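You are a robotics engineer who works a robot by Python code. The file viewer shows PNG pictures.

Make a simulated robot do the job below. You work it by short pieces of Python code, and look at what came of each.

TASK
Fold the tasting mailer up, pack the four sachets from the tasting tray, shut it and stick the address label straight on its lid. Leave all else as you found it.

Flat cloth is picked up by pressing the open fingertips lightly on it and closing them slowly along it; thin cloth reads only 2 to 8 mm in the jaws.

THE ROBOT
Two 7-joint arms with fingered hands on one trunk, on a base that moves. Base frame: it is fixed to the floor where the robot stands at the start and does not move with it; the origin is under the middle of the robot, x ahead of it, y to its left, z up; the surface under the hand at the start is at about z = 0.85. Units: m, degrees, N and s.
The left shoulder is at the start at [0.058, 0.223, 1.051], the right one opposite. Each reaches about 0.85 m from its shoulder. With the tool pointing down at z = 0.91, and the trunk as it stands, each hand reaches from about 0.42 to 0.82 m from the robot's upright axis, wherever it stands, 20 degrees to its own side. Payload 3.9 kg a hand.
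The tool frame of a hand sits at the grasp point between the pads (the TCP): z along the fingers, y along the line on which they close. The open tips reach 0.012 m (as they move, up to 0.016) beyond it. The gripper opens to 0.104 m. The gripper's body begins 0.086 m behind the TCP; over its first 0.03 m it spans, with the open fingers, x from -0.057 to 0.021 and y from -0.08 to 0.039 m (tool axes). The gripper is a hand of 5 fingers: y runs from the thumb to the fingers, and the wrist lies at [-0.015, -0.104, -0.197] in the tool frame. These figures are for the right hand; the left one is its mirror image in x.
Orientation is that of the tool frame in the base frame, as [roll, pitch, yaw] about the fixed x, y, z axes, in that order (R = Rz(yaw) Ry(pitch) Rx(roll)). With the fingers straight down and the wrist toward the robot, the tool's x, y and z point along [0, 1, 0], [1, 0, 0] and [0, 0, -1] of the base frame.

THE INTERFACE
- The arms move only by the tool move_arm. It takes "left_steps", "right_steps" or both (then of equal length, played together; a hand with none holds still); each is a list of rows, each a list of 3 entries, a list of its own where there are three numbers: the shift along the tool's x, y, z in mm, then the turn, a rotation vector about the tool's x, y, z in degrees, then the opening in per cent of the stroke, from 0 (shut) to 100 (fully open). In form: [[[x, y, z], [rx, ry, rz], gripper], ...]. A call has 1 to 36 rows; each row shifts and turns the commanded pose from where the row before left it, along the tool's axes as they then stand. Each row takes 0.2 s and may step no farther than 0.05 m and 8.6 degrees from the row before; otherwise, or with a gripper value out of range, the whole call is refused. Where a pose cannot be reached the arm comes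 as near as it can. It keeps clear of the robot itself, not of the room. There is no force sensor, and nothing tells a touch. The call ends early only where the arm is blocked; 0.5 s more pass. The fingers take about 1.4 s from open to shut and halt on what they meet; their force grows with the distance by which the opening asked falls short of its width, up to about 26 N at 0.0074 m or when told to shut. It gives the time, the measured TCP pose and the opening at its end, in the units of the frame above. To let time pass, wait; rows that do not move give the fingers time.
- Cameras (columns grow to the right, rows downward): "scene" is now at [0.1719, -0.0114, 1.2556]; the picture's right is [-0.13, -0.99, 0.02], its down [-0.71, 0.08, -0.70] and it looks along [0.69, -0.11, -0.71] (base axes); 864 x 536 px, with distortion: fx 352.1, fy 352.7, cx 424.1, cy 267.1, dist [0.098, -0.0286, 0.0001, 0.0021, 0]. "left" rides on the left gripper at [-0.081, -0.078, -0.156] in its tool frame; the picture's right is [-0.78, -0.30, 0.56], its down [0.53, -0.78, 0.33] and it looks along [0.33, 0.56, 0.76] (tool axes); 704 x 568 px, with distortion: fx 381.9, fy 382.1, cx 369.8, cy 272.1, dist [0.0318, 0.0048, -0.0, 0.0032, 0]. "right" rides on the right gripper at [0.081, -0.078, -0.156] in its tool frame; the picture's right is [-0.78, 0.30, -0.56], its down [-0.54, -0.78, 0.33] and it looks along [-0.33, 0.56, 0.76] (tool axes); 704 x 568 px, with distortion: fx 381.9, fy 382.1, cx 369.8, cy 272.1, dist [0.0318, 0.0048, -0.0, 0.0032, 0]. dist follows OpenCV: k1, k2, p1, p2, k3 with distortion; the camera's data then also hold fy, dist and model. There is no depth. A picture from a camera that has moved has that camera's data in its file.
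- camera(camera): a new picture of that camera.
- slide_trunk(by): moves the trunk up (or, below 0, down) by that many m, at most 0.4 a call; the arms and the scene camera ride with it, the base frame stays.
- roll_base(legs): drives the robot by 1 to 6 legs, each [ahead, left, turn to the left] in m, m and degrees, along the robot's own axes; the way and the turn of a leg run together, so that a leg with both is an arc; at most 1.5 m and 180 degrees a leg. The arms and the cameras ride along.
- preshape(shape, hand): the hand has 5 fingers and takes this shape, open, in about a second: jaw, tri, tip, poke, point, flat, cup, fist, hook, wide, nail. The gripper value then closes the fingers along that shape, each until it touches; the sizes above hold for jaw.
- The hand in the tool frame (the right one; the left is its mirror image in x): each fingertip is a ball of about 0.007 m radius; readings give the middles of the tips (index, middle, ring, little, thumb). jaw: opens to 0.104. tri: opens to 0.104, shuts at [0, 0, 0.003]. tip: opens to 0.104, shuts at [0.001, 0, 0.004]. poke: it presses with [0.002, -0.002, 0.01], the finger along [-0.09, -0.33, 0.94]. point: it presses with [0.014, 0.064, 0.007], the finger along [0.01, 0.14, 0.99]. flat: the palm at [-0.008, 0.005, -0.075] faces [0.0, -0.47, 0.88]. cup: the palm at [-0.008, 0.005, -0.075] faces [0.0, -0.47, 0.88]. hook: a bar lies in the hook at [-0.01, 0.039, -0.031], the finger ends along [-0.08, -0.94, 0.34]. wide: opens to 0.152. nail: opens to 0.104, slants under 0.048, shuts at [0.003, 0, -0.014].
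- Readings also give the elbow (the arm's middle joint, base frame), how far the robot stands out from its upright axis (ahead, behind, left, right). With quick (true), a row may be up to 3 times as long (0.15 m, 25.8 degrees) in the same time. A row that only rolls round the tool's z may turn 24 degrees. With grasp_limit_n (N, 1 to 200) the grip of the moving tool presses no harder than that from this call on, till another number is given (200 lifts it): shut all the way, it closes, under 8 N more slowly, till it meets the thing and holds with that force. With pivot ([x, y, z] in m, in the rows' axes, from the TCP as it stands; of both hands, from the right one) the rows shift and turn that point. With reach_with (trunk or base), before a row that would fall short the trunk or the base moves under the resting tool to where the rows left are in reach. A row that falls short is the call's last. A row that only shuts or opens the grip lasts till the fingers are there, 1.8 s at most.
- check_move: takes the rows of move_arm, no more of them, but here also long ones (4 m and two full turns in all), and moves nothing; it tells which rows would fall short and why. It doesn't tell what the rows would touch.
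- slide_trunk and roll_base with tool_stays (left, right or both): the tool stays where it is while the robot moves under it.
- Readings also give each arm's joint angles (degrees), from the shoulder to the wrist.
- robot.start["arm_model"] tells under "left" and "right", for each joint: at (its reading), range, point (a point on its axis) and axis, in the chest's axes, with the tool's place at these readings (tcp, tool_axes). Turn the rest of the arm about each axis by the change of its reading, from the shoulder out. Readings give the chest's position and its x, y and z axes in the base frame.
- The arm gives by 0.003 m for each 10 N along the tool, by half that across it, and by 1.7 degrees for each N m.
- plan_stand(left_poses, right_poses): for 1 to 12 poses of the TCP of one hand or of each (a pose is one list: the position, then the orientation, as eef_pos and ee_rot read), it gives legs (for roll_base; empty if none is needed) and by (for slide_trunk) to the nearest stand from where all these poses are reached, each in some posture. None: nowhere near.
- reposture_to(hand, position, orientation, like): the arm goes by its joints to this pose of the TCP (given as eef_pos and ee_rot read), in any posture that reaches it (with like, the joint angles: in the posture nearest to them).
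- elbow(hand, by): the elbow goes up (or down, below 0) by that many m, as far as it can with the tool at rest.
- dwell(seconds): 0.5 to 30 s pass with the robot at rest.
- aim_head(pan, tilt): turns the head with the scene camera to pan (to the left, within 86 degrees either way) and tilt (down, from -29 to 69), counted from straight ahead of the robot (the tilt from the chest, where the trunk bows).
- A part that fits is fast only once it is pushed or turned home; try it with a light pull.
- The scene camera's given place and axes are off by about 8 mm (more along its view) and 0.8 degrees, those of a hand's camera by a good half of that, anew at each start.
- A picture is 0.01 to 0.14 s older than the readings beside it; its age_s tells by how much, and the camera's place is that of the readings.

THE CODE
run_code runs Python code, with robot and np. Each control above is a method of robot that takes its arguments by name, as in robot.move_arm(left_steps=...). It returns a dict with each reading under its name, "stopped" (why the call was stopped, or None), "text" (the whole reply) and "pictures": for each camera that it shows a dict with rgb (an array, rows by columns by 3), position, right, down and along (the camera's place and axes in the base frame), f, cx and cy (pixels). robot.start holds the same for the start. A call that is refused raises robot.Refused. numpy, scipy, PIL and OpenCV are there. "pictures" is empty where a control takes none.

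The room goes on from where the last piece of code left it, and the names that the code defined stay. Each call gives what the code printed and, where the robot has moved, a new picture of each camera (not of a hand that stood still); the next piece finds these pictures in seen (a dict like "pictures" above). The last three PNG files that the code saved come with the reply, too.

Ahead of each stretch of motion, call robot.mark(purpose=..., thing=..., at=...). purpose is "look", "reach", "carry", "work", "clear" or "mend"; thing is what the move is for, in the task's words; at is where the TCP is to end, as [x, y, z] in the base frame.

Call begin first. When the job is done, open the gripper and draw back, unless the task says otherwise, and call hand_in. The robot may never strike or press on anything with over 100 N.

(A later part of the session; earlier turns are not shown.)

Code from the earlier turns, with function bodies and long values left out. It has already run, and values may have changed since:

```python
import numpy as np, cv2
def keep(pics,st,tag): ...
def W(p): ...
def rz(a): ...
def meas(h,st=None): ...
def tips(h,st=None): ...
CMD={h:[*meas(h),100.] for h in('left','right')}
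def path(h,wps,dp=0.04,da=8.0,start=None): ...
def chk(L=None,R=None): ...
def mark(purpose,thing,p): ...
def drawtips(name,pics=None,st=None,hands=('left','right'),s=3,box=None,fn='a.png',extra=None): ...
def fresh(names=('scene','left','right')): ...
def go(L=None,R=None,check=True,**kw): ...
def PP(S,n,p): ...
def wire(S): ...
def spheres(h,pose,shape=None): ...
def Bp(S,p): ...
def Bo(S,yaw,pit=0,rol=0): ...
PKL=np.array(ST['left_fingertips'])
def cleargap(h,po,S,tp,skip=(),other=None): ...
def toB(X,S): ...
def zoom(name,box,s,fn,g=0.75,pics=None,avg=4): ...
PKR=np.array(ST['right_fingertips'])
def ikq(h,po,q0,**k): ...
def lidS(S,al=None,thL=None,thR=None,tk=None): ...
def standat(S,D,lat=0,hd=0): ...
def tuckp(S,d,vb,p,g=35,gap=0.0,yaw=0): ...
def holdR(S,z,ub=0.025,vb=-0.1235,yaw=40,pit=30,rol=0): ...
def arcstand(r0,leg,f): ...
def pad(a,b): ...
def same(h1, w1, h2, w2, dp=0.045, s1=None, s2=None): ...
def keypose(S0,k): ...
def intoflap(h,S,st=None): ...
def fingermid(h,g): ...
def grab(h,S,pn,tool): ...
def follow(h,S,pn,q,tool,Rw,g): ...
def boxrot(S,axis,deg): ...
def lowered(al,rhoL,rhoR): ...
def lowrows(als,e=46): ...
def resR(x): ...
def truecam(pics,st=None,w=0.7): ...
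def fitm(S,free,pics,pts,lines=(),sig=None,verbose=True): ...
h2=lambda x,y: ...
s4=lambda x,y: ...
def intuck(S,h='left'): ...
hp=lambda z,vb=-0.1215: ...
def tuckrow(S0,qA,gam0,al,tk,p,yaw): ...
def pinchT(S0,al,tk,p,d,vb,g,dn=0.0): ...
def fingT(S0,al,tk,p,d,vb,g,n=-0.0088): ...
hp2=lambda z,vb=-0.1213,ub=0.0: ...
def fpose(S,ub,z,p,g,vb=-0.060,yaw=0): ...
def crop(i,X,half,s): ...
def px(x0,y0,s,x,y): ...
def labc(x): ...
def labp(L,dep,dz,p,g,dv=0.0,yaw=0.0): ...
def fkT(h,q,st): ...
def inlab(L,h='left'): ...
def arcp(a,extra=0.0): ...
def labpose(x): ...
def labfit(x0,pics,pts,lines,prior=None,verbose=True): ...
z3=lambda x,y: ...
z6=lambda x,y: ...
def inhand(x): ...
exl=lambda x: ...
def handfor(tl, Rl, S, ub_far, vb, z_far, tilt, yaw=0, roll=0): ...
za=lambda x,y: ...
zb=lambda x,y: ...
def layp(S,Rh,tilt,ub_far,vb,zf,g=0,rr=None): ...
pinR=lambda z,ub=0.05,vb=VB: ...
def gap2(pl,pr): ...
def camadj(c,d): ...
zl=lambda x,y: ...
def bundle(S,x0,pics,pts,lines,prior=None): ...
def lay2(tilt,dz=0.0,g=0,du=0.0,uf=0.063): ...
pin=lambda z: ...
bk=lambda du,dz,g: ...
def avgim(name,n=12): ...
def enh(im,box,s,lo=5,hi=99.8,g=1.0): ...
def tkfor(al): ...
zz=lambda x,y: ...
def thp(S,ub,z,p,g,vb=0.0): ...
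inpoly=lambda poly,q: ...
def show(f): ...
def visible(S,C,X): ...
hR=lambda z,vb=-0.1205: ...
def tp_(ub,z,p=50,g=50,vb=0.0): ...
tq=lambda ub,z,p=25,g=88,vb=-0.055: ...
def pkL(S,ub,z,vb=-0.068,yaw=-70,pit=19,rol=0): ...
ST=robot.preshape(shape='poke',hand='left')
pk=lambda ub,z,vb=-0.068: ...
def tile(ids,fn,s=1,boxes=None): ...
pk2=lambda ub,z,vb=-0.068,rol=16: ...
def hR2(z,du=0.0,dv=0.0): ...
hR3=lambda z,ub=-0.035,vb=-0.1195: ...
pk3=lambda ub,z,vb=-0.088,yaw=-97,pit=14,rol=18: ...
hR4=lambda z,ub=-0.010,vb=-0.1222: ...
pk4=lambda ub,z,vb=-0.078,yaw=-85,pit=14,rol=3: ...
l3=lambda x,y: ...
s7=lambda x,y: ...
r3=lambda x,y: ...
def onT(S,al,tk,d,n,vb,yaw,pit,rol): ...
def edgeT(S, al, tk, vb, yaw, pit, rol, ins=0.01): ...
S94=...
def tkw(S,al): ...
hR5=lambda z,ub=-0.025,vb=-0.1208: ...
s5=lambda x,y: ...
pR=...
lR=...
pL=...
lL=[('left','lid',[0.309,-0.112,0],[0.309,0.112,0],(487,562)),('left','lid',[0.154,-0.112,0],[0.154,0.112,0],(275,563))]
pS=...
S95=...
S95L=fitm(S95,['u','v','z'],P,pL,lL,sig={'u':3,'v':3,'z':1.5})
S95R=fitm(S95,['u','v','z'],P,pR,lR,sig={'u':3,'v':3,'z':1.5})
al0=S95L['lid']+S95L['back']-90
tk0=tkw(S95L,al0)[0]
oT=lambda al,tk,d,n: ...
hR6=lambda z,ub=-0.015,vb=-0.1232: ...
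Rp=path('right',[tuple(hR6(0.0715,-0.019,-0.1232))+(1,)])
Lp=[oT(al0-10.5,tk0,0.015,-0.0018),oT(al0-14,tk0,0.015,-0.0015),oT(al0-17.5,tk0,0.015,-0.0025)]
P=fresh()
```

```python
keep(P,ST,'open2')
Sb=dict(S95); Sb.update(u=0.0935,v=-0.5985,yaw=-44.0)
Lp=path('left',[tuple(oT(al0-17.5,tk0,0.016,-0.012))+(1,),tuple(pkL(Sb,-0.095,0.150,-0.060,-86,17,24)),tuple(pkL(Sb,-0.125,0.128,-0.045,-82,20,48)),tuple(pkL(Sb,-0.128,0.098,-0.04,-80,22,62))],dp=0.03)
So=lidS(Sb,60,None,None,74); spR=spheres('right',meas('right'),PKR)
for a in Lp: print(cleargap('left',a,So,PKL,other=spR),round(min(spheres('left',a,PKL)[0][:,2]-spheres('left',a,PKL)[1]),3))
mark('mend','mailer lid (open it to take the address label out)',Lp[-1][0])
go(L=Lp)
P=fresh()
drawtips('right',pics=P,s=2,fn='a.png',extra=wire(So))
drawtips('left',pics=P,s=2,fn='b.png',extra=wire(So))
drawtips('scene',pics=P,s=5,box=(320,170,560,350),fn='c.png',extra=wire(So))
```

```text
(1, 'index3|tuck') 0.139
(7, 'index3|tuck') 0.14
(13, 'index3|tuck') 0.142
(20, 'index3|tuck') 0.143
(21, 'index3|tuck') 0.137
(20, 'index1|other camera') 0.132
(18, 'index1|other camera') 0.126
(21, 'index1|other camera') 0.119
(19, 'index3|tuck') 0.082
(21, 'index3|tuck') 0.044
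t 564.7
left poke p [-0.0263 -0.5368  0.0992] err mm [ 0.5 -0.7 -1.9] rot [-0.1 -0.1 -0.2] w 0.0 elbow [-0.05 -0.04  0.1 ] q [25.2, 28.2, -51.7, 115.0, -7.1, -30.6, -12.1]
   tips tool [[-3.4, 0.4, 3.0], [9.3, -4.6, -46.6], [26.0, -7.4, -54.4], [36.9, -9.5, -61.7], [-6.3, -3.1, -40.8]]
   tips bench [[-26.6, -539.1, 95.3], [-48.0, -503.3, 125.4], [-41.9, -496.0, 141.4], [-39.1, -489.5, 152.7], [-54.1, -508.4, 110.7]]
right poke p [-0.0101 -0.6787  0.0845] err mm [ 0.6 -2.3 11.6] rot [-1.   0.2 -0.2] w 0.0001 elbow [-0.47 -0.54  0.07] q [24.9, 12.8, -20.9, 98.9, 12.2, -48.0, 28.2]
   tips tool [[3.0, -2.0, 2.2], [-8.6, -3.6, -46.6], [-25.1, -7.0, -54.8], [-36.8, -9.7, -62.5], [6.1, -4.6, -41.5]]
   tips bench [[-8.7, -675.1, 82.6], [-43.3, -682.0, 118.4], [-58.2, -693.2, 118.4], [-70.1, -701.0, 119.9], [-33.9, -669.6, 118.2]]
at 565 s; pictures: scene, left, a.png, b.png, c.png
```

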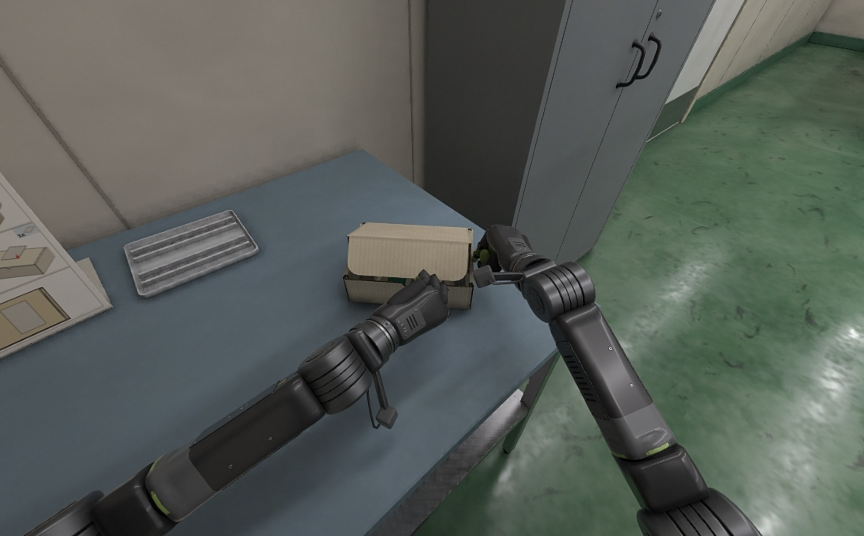

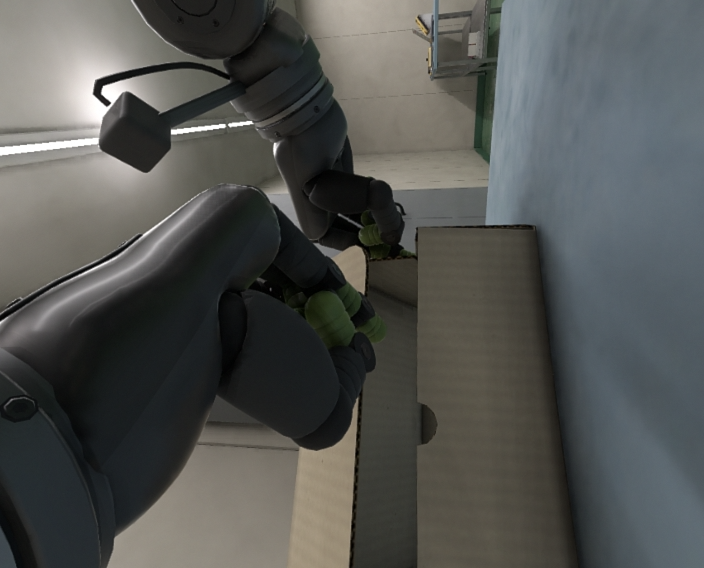

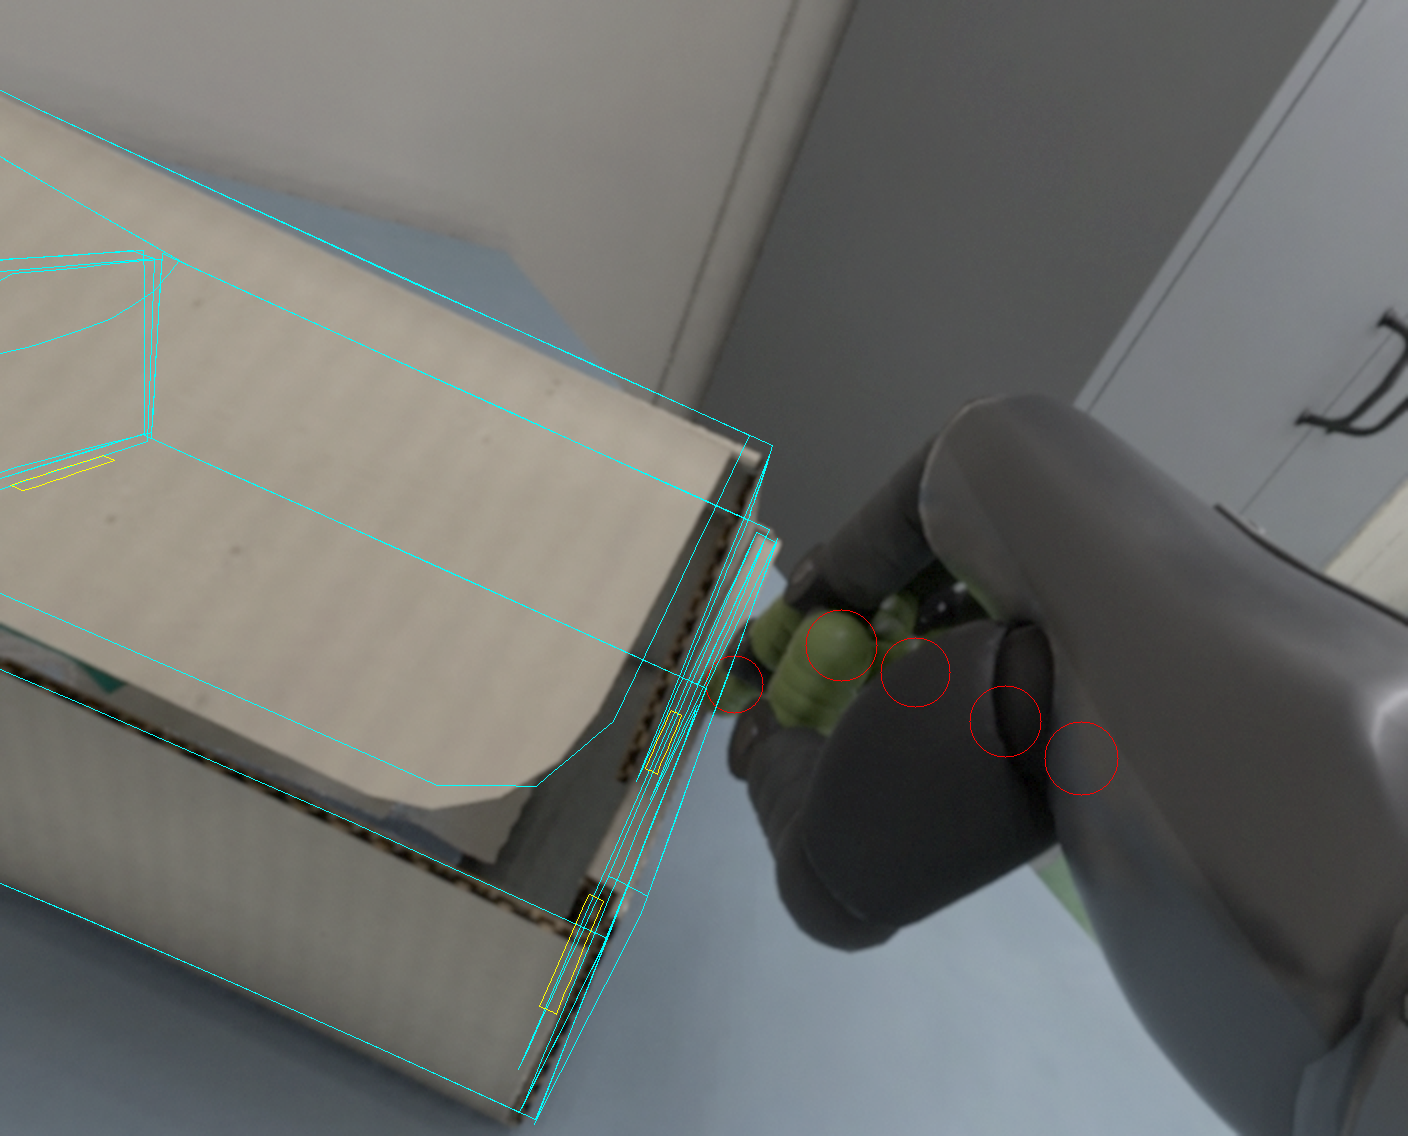

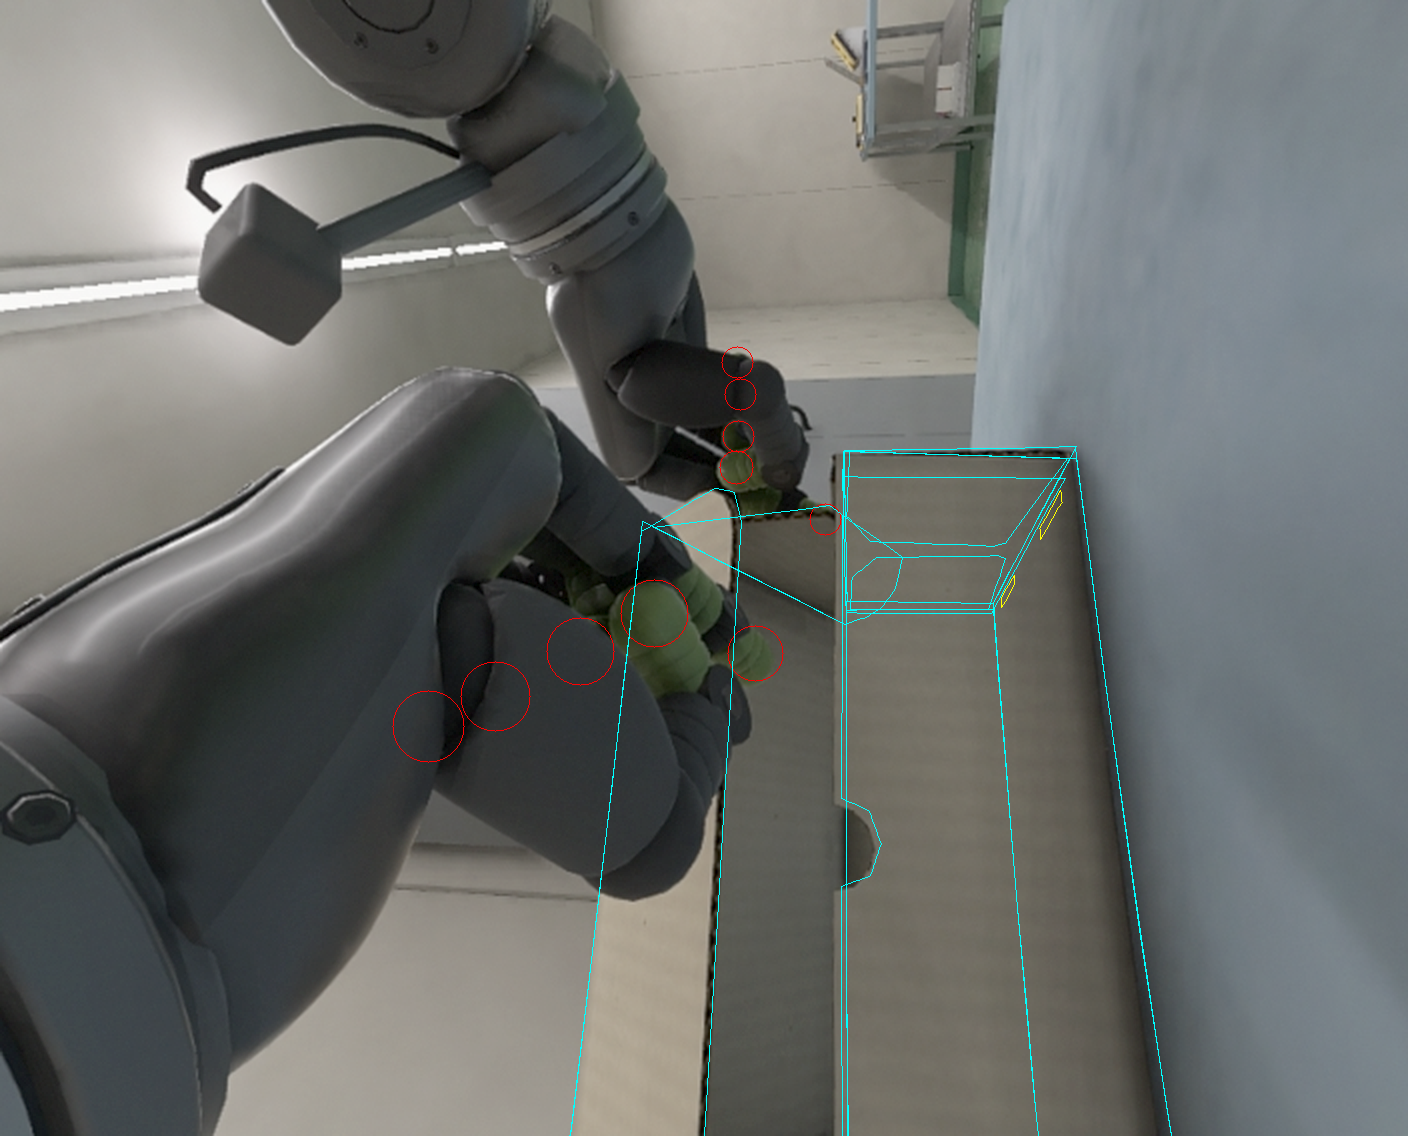

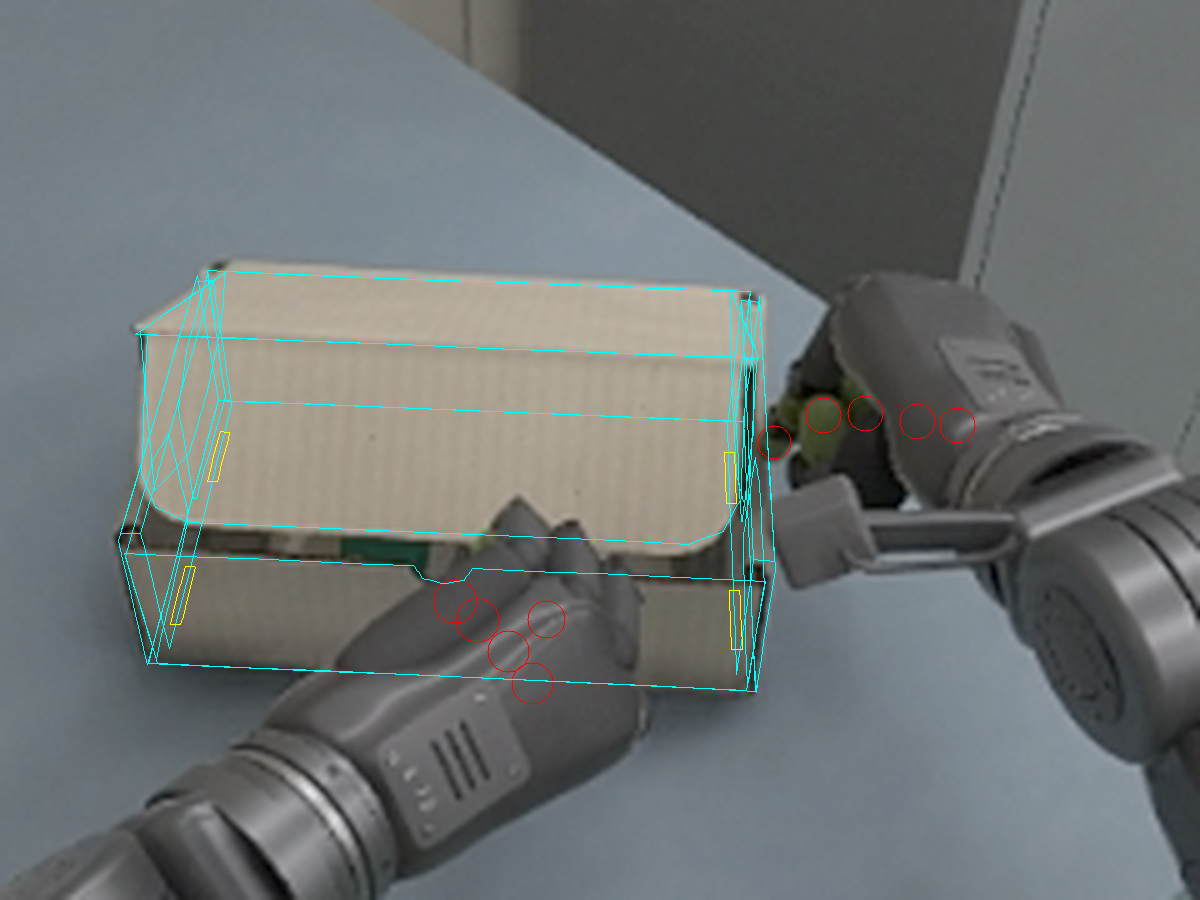

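```python
keep(P,ST,'open3')
pL=[('left','front',[-0.155,-0.12,0],(417.5,228)),('left','front',[-0.155,-0.011,0],(418,402)),('left','front',[-0.155,0.011,0],(418,446)),('left','outR',[-0.0805,-0.1243,-0.0014],(535,225.5))]
lL=[('left','tuck',[0.376,-0.09,0],[0.376,0.09,0],(352,560)),('left','tuck',[0.376,-0.09,0],[0.376,0.09,0],(366,280)),('left','lid',[0.309,-0.112,0],[0.309,0.112,0],(289,563)),('left','front',[-0.08,-0.12,0],[-0.08,0.12,0],(578,560))]
pR=[('right','front',[-0.155,-0.12,0],(287,467)),('right','stripR',[-0.0765,-0.2066,0],(294,438)),('right','lid',[0.309,-0.112,0],(378,230)),('right','tuck',[0.309,-0.108,0],(365,225)),('right','outR',[0.0805,-0.1987,0],(389,272)),('right','outR',[-0.0805,-0.1243,0],(260,562)),('right','dustR',[0.28,-0.179,0],(312,389))]
lR=[('right','tuck',[0.376,-0.09,0],[0.376,0.09,0],(5,313)),('right','tuck',[0.376,-0.09,0],[0.376,0.09,0],(180,395)),('right','front',[-0.155,-0.12,0],[-0.155,0.12,0],(5,333))]
pS=[('scene','lid',[0.309,0.112,0],s5(133,328)),('scene','lid',[0.309,-0.112,0],s5(762,362)),('scene','front',[-0.155,0.12,0],s5(122,548)),('scene','front',[-0.155,-0.12,0],s5(765,582)),('scene','front',[-0.08,0.12,0],s5(148,658)),('scene','front',[-0.08,-0.12,0],s5(748,690)),('scene','lid',[0.154,0.112,0],s5(230,263))]
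S96=fitm(So,['u','v','z','yaw','front','lid','back','tuck','outR'],P,pR+pL+pS,lL+lR,sig={'u':5,'v':5,'z':1.5,'yaw':2,'front':2,'lid':4,'back':2,'tuck':5,'outR':2})
S96L=fitm(S96,['u','v','z'],P,pL,lL,sig={'u':3,'v':3,'z':1.5})
print('al',S96['lid']+S96['back']-90,np.round(toB(W(PP(S96L,'tuck',[0.376,0,0])),S96L)*1000,1),'R finger',np.round(toB(W(tips('right')[0]),S96)*1000,1))
qL=np.array(ST['left_joint angles']); spR=spheres('right',meas('right'),PKR)
q=qL.copy()
for al,tk,rol,yaw in [(60,73,62,-80),(50,68,58,-80),(35,68,52,-80),(20,70,44,-78),(5,72,36,-75),(-10,74,29,-72),(-20,76,24,-70),(-30,78,20,-68),(-40,78,18,-62),(-48,78,18,-58)]:
    po,nn=edgeT(S96L,al,tk,0.0,yaw,22,rol); q,e,el,wr,mg=ikq('left',po,q)
    S_=lidS(S96L,al,*([88,88] if al>35 else [73,73]),tk)
    print(' D',al,np.round(toB(W(po[0]),S96L),3),np.round(rz(S96L['yaw']).T@nn,2),cleargap('left',po,S_,PKL,skip=[('index3','tuck'),('index2','tuck')],other=spR),cleargap('right',meas('right'),S_,PKR,skip=[('index3',k) for k in('stripR','outR','inR','earFR','earBR')]),round(e,1),round(mg),np.round(el,2),np.round(q))
for al in (0,-10,-20):
  for rol in (10,20,30):
    out=[]
    for ub,z in [(0.04,0.022),(0.015,0.04),(0.012,0.10)]:
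        R_=Bo(S96L,-90,0,rol); po=[Bp(S96L,[ub,-0.02,z]),R_,80]
        out.append(cleargap('left',po,lidS(S96L,al,73,73,73),'jaw'))
    print(al,rol,out)
```

```text
[7.1, 1.6, 1.2, -1.2, -0.7, -0.4, 1.1, -0.6, 0.1, -3.1, 0.5, 1.7, -1.4, 7.4, 1.5, -0.6, -0.3, 0.8, -0.4, 1.1, 1.9, -3.2, -0.4, 1.1, -2.1, 0.9, -0.7, -1.0, -1.8, -0.3, 0.8, -0.9, -2.0, -0.0, -0.4, -0.0, -1.0, 1.3, 0.4, 1.5, -0.7, -2.2, 0.6]
{'u': (0.0942, 0.6), 'v': (-0.5985, 0.8), 'z': (0.0012, 0.6), 'yaw': (-45.2, 0.3), 'front': (84.3, 0.6), 'lid': (64.7, 1.2), 'back': (86.7, 1.0), 'tuck': (69.6, 1.4), 'outR': (90.5, 0.7)}
[1.1, 0.3, -0.7, 0.6, -0.9, 0.5, 0.8, -2.2, -1.0, 1.2, 0.7, -0.2]
{'u': (0.0952, 1.1), 'v': (-0.5998, 1.4), 'z': (0.0015, 0.5)}
al 61.39443231234742 [-102.2   -0.   106.1] R finger [ -18.1 -127.    82.6]
 D 60 [-0.096  0.004  0.099] [0.48 0.   0.87] (13, 'index1|tuck') (3, 'index3|dustR') 0.0 35 [-0.03 -0.02  0.12] [ 28.  34. -49. 109.   6. -21. -19.]
 D 50 [-0.092  0.004  0.135] [0.54 0.   0.84] (13, 'index1|tuck') (3, 'index3|dustR') 0.0 32 [-0.01 -0.03  0.14] [ 34.  35. -48. 112.  21. -28. -26.]
 D 35 [-0.069  0.004  0.178] [0.61 0.   0.79] (14, 'thumb2|tuck') (-8, 'index2|dustR') 0.0 36 [ 0.02 -0.05  0.17] [ 45.  35. -49. 108.  40. -34. -31.]
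 D 20 [-0.036  0.004  0.212] [ 0.71 -0.    0.7 ] (14, 'thumb2|tuck') (1, 'index1|dustR') 0.0 44 [ 0.04 -0.09  0.21] [ 56.  33. -50. 100.  56. -40. -36.]
 D 5 [0.004 0.004 0.236] [0.8  0.   0.61] (14, 'thumb2|tuck') (13, 'index2|stripR') 0.0 51 [ 0.05 -0.13  0.24] [ 65.  28. -50.  86.  69. -45. -42.]
 D -10 [0.048 0.004 0.248] [ 0.86 -0.    0.51] (14, 'thumb2|tuck') (13, 'index2|stripR') 0.0 44 [ 0.05 -0.17  0.28] [ 73.  21. -52.  68.  80. -48. -49.]
 D -20 [0.078 0.003 0.249] [0.9  0.   0.44] (15, 'thumb2|tuck') (13, 'index2|stripR') 0.0 37 [ 0.04 -0.21  0.3 ] [ 78.  14. -50.  51.  86. -52. -58.]
 D -30 [0.108 0.003 0.246] [ 0.92 -0.    0.39] (15, 'thumb2|tuck') (13, 'index2|stripR') 0.0 25 [ 0.01 -0.26  0.34] [ 84.   5. -45.  27.  90. -55. -70.]
 D -40 [0.138 0.004 0.238] [ 0.94 -0.    0.35] (16, 'middle2|tuck') (13, 'index2|stripR') 10.6 5 [-0.02 -0.29  0.37] [ 89.  -3. -42.   7.  90. -51. -77.]
 D -48 [0.161 0.004 0.229] [0.94 0.   0.33] (16, 'index1|tuck') (13, 'index2|stripR') 23.1 5 [-0.02 -0.3   0.36] [ 88.  -4. -42.   7.  88. -45. -74.]
0 10 [(-28, 'wrist|tuck'), (-30, 'wrist|tuck'), (-12, 'flange|tuck')]
0 20 [(-8, 'wrist|tuck'), (3, 'wrist|tuck'), (13, 'flange|tuck')]
0 30 [(8, 'little3|back'), (26, 'index3|base'), (34, 'palm|tuck')]
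-10 10 [(-8, 'wrist|tuck'), (1, 'wrist|tuck'), (10, 'wrist|tuck')]
-10 20 [(1, 'little3|back'), (26, 'index3|base'), (38, 'wrist|tuck')]
-10 30 [(8, 'little3|back'), (26, 'index3|base'), (41, 'index3|inR')]
-20 10 [(-4, 'little3|back'), (22, 'little3|back'), (38, 'wrist|tuck')]
-20 20 [(1, 'little3|back'), (26, 'index3|base'), (41, 'index3|inR')]
-20 30 [(8, 'little3|back'), (26, 'index3|base'), (41, 'index3|inR')]
at 565 s; pictures: none, as the robot has not moved
```

```python
Sr=dict(S96); Sr['v']-=0.001; Sr['u']-=0.001   # as the right camera sees it
hR7=lambda z,ub=-0.052,vb=-0.1210: holdR(Sr,z,ub,vb,8,30,24)
Rp=path('right',[tuple(holdR(Sr,0.089,-0.020,-0.126,4,28,20))+(1,),tuple(hR7(0.089,-0.052,-0.1225))+(2,),tuple(hR7(0.0750))+(2,)])
VB=-0.012
e0=edgeT(S96L,61.4,69.6,VB,-80,22,62,0.011)[0]
def offs(po,d): return [po[0]+rz(S96L['yaw'])@np.array(d),po[1],po[2]]
Lp=path('left',[tuple(offs(e0,[-0.022,0,0.000]))+(3,),tuple(offs(e0,[-0.003,0,-0.005]))+(2,)])
for a,b in zip(Lp,Rp): print(cleargap('left',a,S96L,PKL,other=spheres('right',b,PKR)),cleargap('right',b,Sr,PKR,skip=[('index3',k) for k in('stripR','outR','inR','earFR','earBR')],other=spheres('left',a,PKL)))
spR=spheres('right',hR7(0.083),PKR)
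arc=[(60,69,62,-80),(54,66,60,-80),(47,65,57,-80),(40,65,54,-80),(33,65,51,-80),(26,66,47,-79),(19,67,44,-78),(12,68,40,-77),(5,69,36,-75),(-2,70,33,-74),(-9,71,30,-72),(-16,72,27,-71),(-22,73,25,-69),(-28,74,23,-67),(-33,74,22,-65)]
for al,tk,rol,yaw in arc:
    po=edgeT(S96L,al,tk,VB,yaw,22,rol,0.011)[0]; S_=lidS(S96L,al,*([88,88] if al>38 else [72,72]),tk)
    print(al,cleargap('left',po,S_,PKL,skip=[('index3','tuck'),('index2','tuck')],other=spR),cleargap('right',hR7(0.083),S_,PKR,skip=[('index3',k) for k in('stripR','outR','inR','earFR','earBR')]))
go(L=Lp,R=Rp)
P=fresh(); print('L finger',np.round(toB(W(tips('left')[0]),S96L)*1000,1),'R finger',np.round(toB(W(tips('right')[0]),Sr)*1000,1))
drawtips('left',pics=P,s=3,box=(250,200,560,480),fn='b.png',extra=wire(S96L))
```

```text
(17, 'index3|tuck') (3, 'index3|dustR')
(14, 'index3|tuck') (1, 'index3|dustR')
(13, 'index3|tuck') (-1, 'index3|dustR')
(8, 'index3|tuck') (-2, 'index3|dustR')
(3, 'index2|tuck') (-3, 'index3|dustR')
60 (12, 'index1|tuck') (-2, 'index3|dustR')
54 (12, 'index1|tuck') (0, 'index3|dustR')
47 (13, 'index1|tuck') (3, 'index2|dustR')
40 (13, 'index1|tuck') (7, 'index1|dustR')
33 (13, 'index1|tuck') (9, 'middle1|dustR')
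26 (13, 'thumb2|tuck') (12, 'index2|stripR')
19 (13, 'thumb2|tuck') (12, 'index2|stripR')
12 (13, 'thumb2|tuck') (12, 'index2|stripR')
5 (14, 'thumb2|tuck') (12, 'index2|stripR')
-2 (14, 'thumb2|tuck') (12, 'index2|stripR')
-9 (14, 'thumb2|tuck') (12, 'index2|stripR')
-16 (14, 'thumb2|tuck') (12, 'index2|stripR')
-22 (14, 'middle2|tuck') (12, 'index2|stripR')
-28 (14, 'middle2|tuck') (12, 'index2|stripR')
-33 (15, 'middle2|tuck') (12, 'index2|stripR')
t 566.8
left poke p [ 0.0185 -0.5338  0.0895] err mm [ 0.3 -1.3 -2.2] rot [ 0.3  0.1 -0.3] w 0.0 elbow [-0.03 -0.02  0.12] q [28.9, 32.9, -51.8, 109.1, -1.7, -22.4, -11.5]
   tips tool [[-3.4, 0.4, 3.0], [9.3, -4.6, -46.6], [26.0, -7.4, -54.4], [36.9, -9.5, -61.7], [-6.3, -3.1, -40.8]]
   tips bench [[18.2, -536.1, 85.6], [-2.8, -500.0, 115.7], [3.5, -492.7, 131.7], [6.3, -486.3, 142.9], [-8.9, -505.0, 101.0]]
right poke p [-0.032  -0.6503  0.0843] err mm [-0.   0.2  8.1] rot [-0.6  0.2 -0.2] w 0.0001 elbow [-0.5  -0.54  0.07] q [20.0, 17.3, -21.1, 104.7, 20.8, -44.0, 25.7]
   tips tool [[1.8, 1.0, 3.5], [-8.6, -3.6, -46.6], [-25.1, -7.0, -54.8], [-36.8, -9.7, -62.5], [5.9, -3.3, -41.4]]
   tips bench [[-28.5, -649.1, 82.7], [-66.6, -657.9, 116.0], [-80.4, -670.5, 114.9], [-91.5, -679.4, 115.4], [-57.6, -645.4, 117.2]]
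L finger [-99.5  -9.7  85.6] R finger [ -50.5 -121.3   82.7]
at 567 s; pictures: scene, right, left, b.png
```

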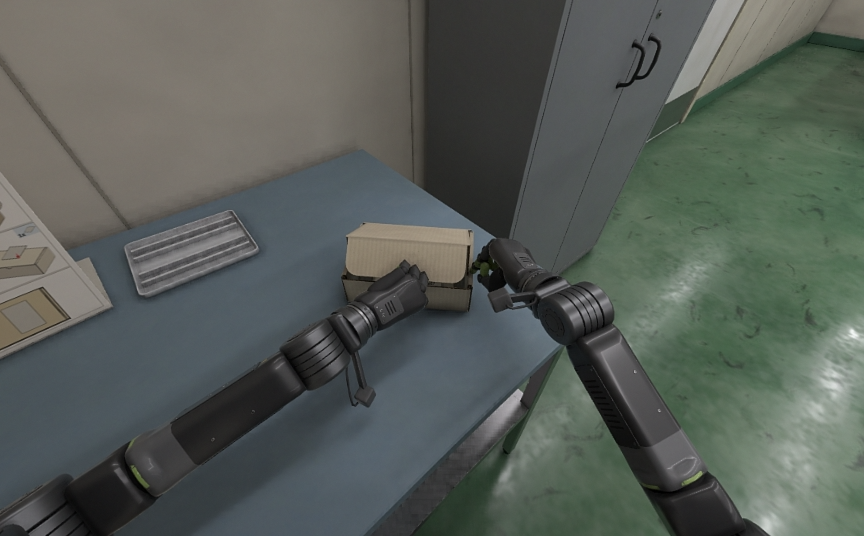

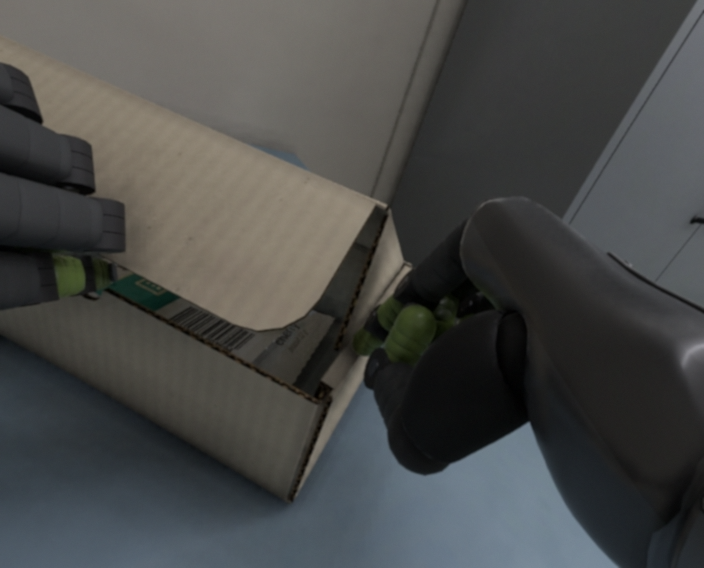

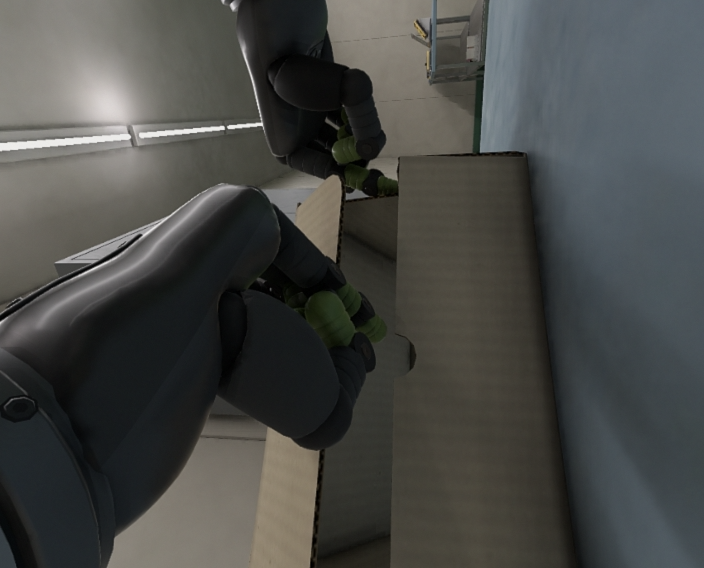

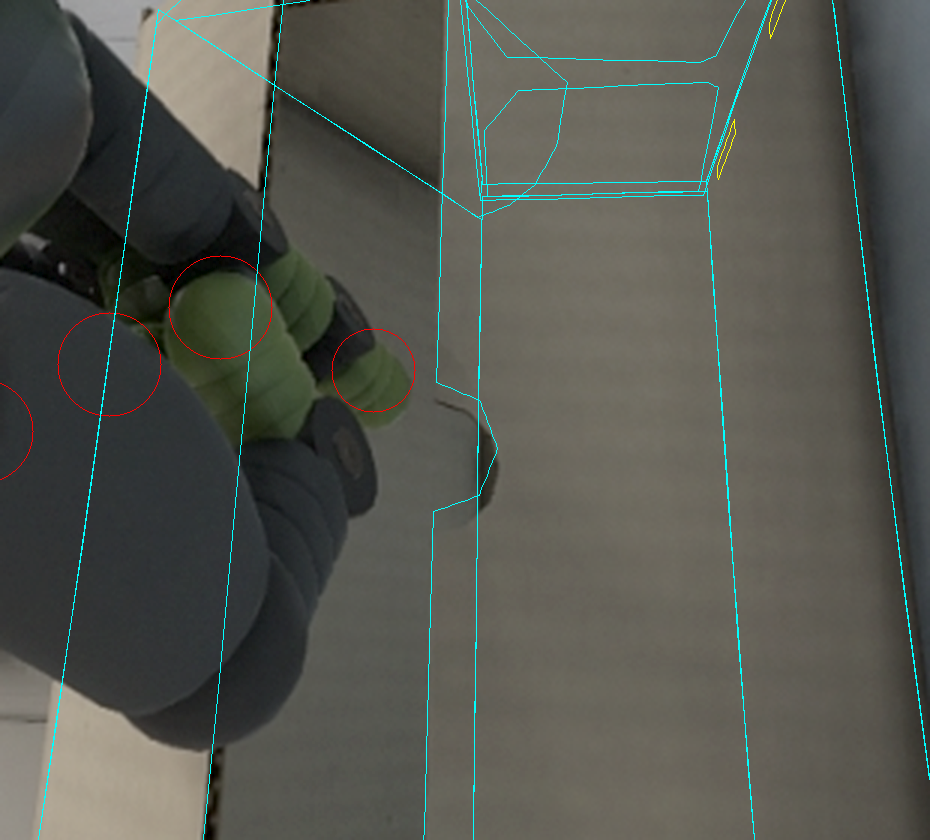

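```python
Lp=[offs(e0,[0.001,0,-0.001])]+[edgeT(S96L,al,tk,VB,yaw,22,rol,0.012)[0] for al,tk,rol,yaw in arc[:7]]
mark('mend','mailer lid (open it to take the address label out)',edgeT(S96L,-33,74,VB,-65,22,22,0.011)[0][0])
go(L=Lp)
P=fresh()
Sn=lidS(S96L,19,72,72,67)
drawtips('left',pics=P,s=2,fn='b.png',extra=wire(Sn))
drawtips('scene',pics=P,s=5,box=(300,130,560,330),fn='c.png',extra=wire(Sn))
drawtips('right',pics=P,s=2,fn='a.png',extra=wire(Sn))
```

```text
t 568.8
left poke p [ 0.0679 -0.5824  0.215 ] err mm [ 0.6  0.3 -1. ] rot [ 0.1 -0.1 -0.3] w 0.0 elbow [ 0.07 -0.09  0.28] q [72.4, 37.7, -71.8, 99.1, 53.4, -28.7, -18.4]
   tips tool [[-1.7, -1.0, 3.1], [9.3, -4.6, -46.6], [26.0, -7.4, -54.4], [36.9, -9.5, -61.7], [-6.3, -4.5, -41.3]]
   tips bench [[68.5, -583.2, 211.5], [57.0, -552.3, 250.4], [67.5, -548.3, 265.2], [73.5, -544.2, 276.3], [47.6, -552.9, 236.9]]
right poke p [-0.0315 -0.6505  0.0843] err mm [ 0.5 -0.1  8.1] rot [-0.6  0.2 -0.2] w 0.0001 elbow [-0.5  -0.54  0.07] q [20.2, 17.3, -21.0, 105.0, 20.8, -44.3, 25.8]
   tips tool [[2.1, 0.1, 2.5], [-8.6, -3.6, -46.6], [-25.1, -7.0, -54.8], [-36.8, -9.7, -62.5], [5.9, -3.3, -41.4]]
   tips bench [[-29.1, -648.7, 83.1], [-66.1, -658.1, 116.0], [-79.9, -670.8, 114.9], [-91.0, -679.7, 115.4], [-57.1, -645.7, 117.2]]
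at 569 s; pictures: scene, left, b.png, c.png, a.png
```

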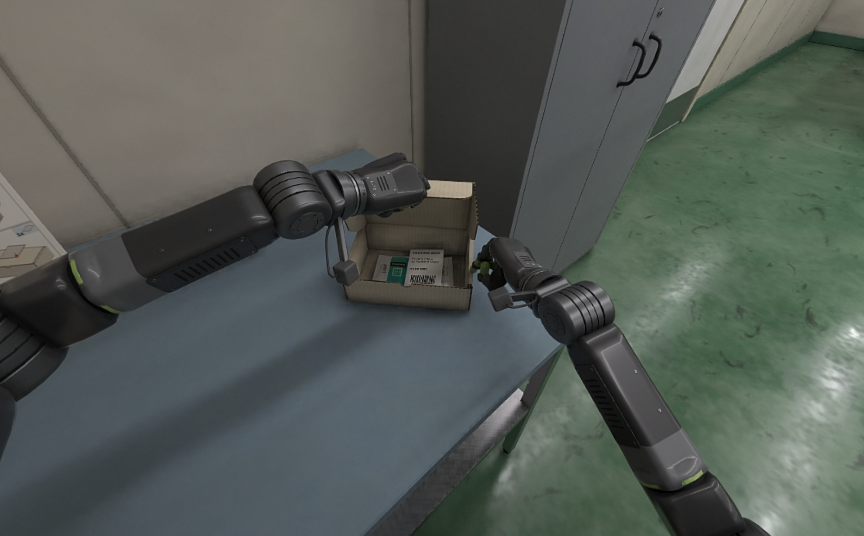

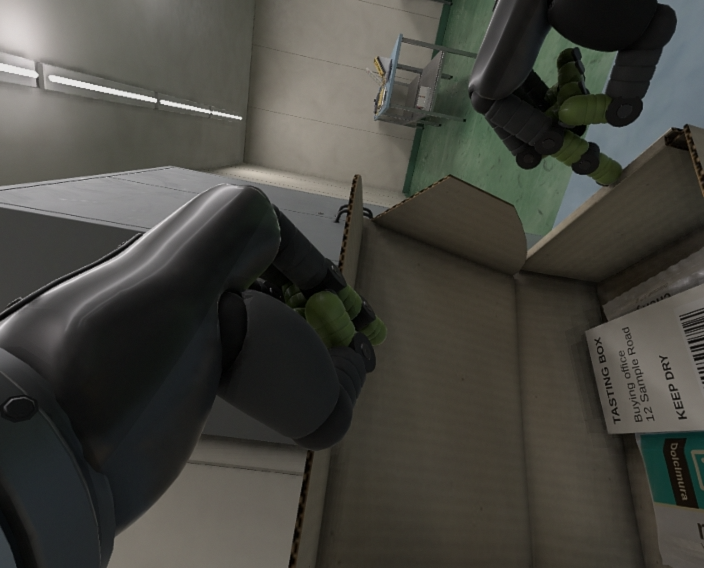

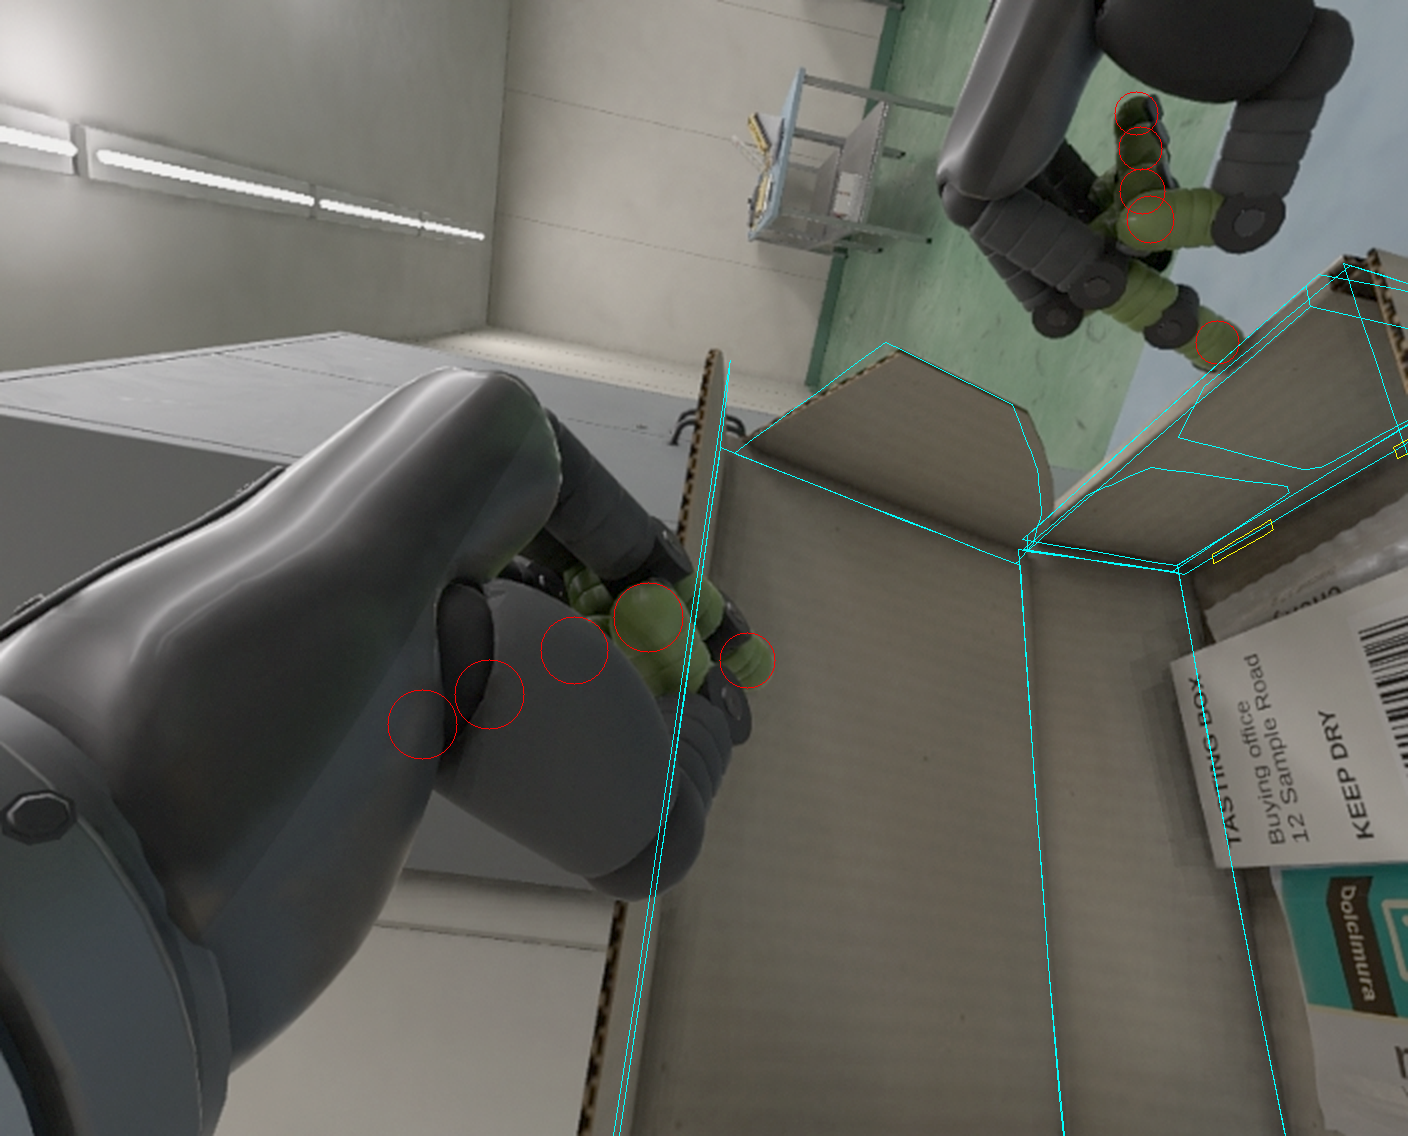

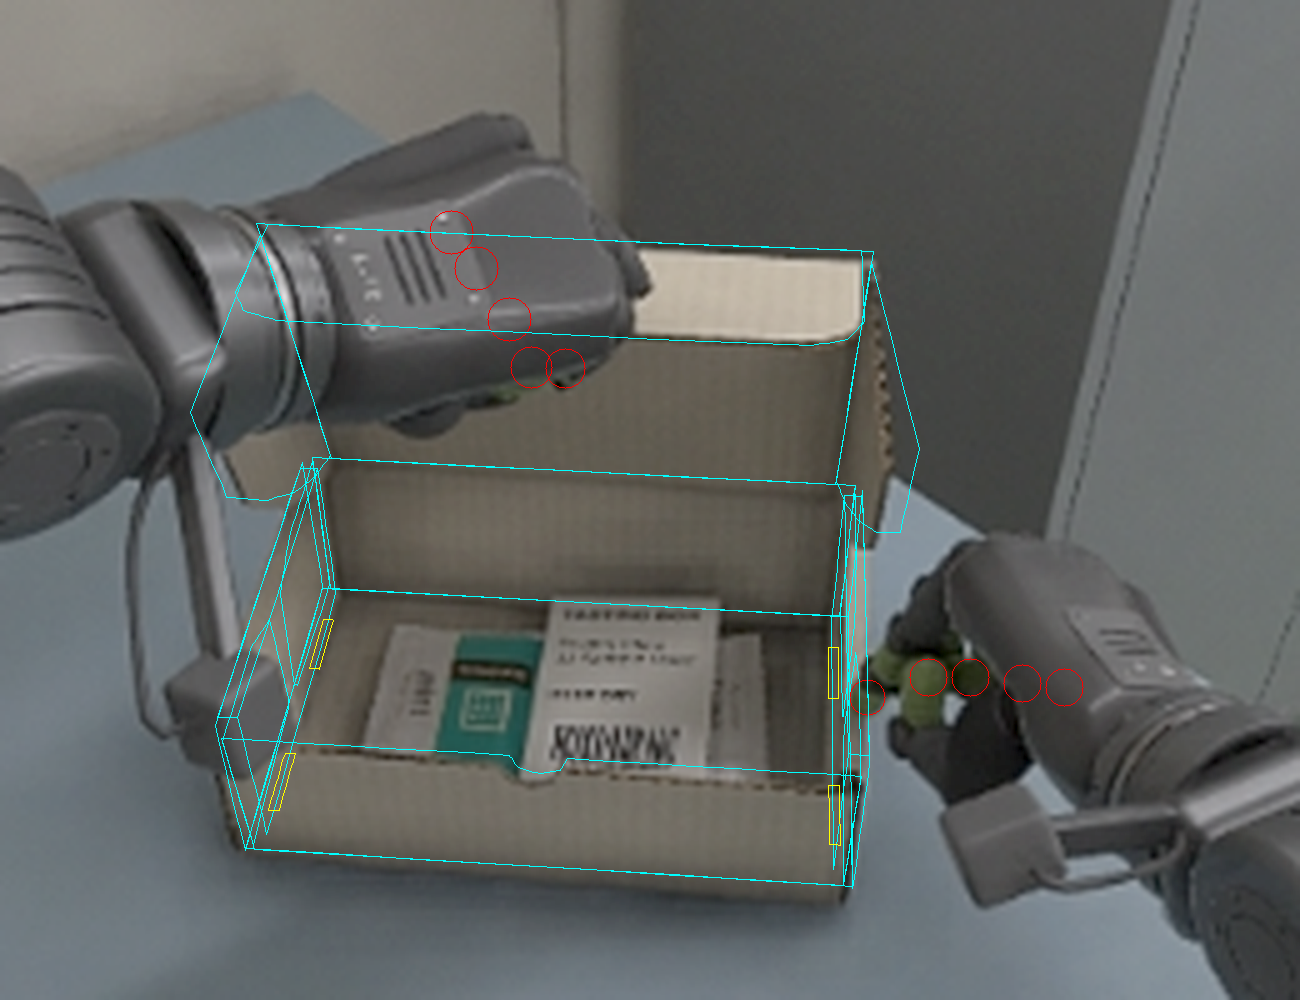

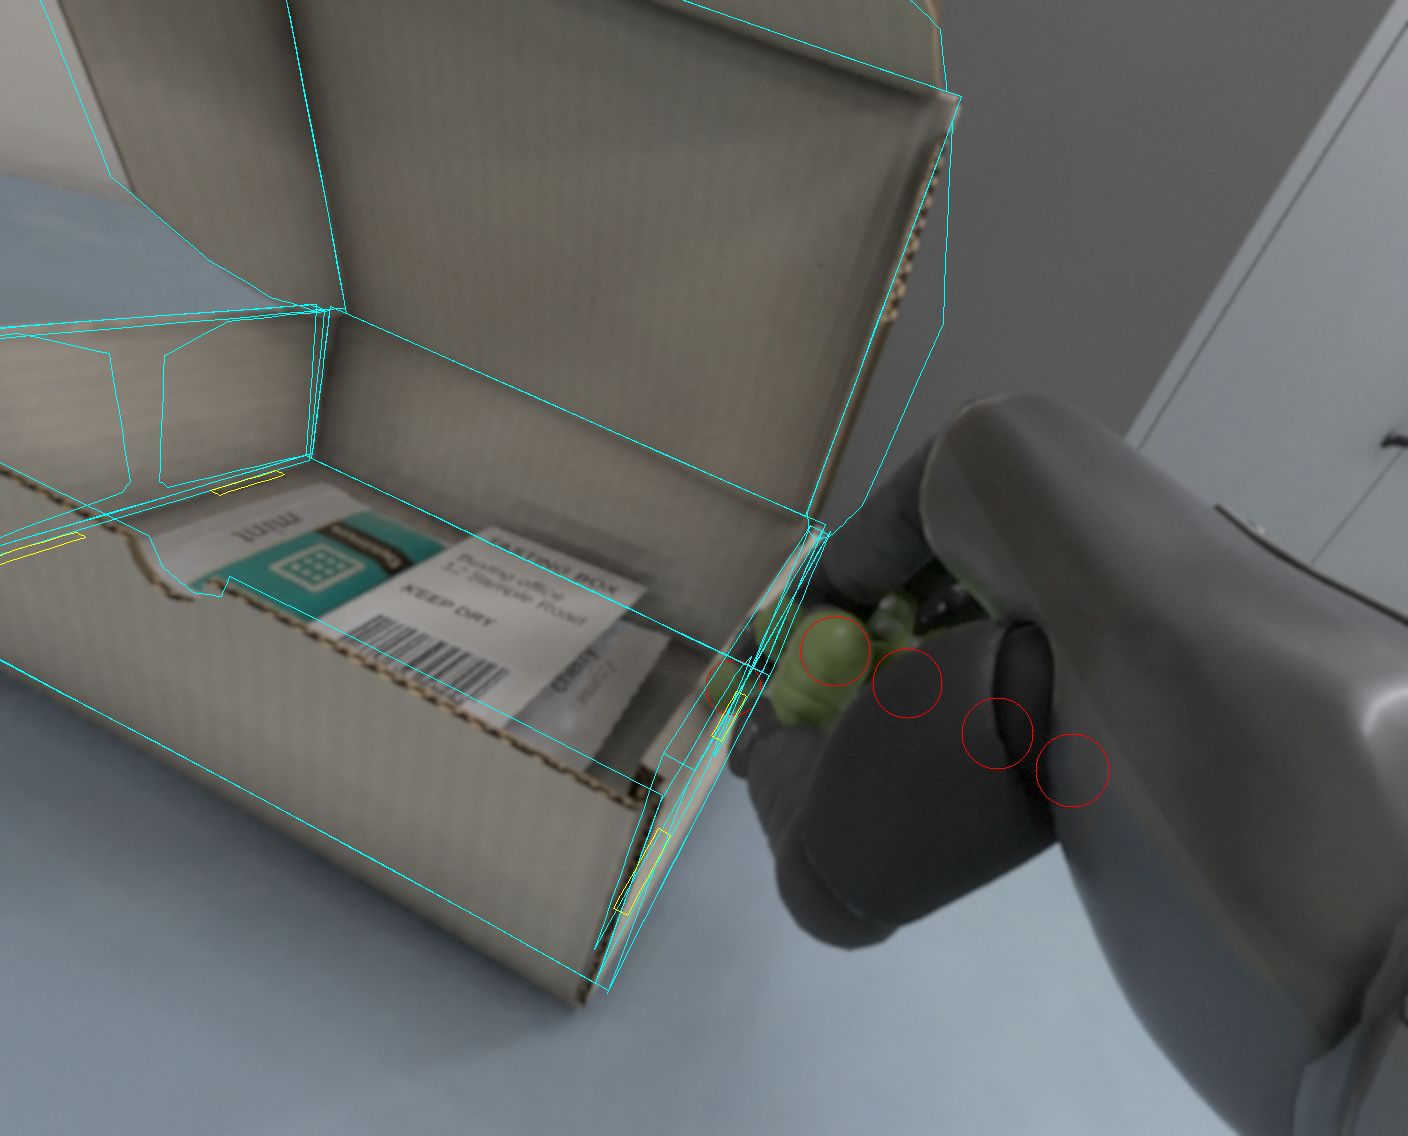

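```python
keep(P,ST,'open20')
Lp=[edgeT(S96L,al,tk,VB,yaw,22,rol,0.012)[0] for al,tk,rol,yaw in arc[7:]]
chk(L=Lp)
go(L=Lp)
P=fresh(); keep(P,ST,'open-33')
Sn=lidS(S96L,-33,80,80,72)
drawtips('left',pics=P,s=2,fn='b.png',extra=wire(Sn))
drawtips('scene',pics=P,s=5,box=(300,130,560,330),fn='c.png',extra=wire(Sn))
```

```text
every row is in reach
left fingertips at the last pose, as now bent (base frame): [[0.465, -0.711, 1.091], [0.473, -0.689, 1.137], [0.487, -0.691, 1.148], [0.498, -0.692, 1.157], [0.462, -0.684, 1.126]]
t 571.6
left poke p [ 0.1756 -0.6903  0.2442] err mm [ 0.5  1.2 -1.1] rot [-0.1  0.  -0.1] w 0.0 elbow [ 0.02 -0.26  0.34] q [86.7, 6.1, -63.2, 29.4, 101.9, -45.9, -65.3]
   tips tool [[-2.5, 0.2, 3.0], [9.3, -4.6, -46.6], [26.0, -7.4, -54.4], [36.9, -9.5, -61.7], [-6.5, -3.4, -41.1]]
   tips bench [[173.9, -691.4, 240.8], [174.8, -666.8, 285.7], [189.2, -663.9, 297.1], [198.2, -660.8, 306.4], [161.2, -667.4, 276.0]]
right poke p [-0.0327 -0.6499  0.085 ] err mm [-0.7  0.6  8.8] rot [-0.6  0.1 -0.1] w 0.0001 elbow [-0.5  -0.54  0.07] q [20.2, 17.3, -21.0, 104.9, 20.9, -44.3, 25.8]
   tips tool [[2.1, 0.1, 2.5], [-8.6, -3.6, -46.6], [-25.1, -7.0, -54.8], [-36.8, -9.7, -62.5], [5.9, -3.3, -41.4]]
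   tips bench [[-30.3, -648.1, 83.8], [-67.3, -657.4, 116.7], [-81.1, -670.1, 115.6], [-92.3, -678.9, 116.1], [-58.3, -645.0, 117.9]]
at 572 s; pictures: scene, left, b.png, c.png
```

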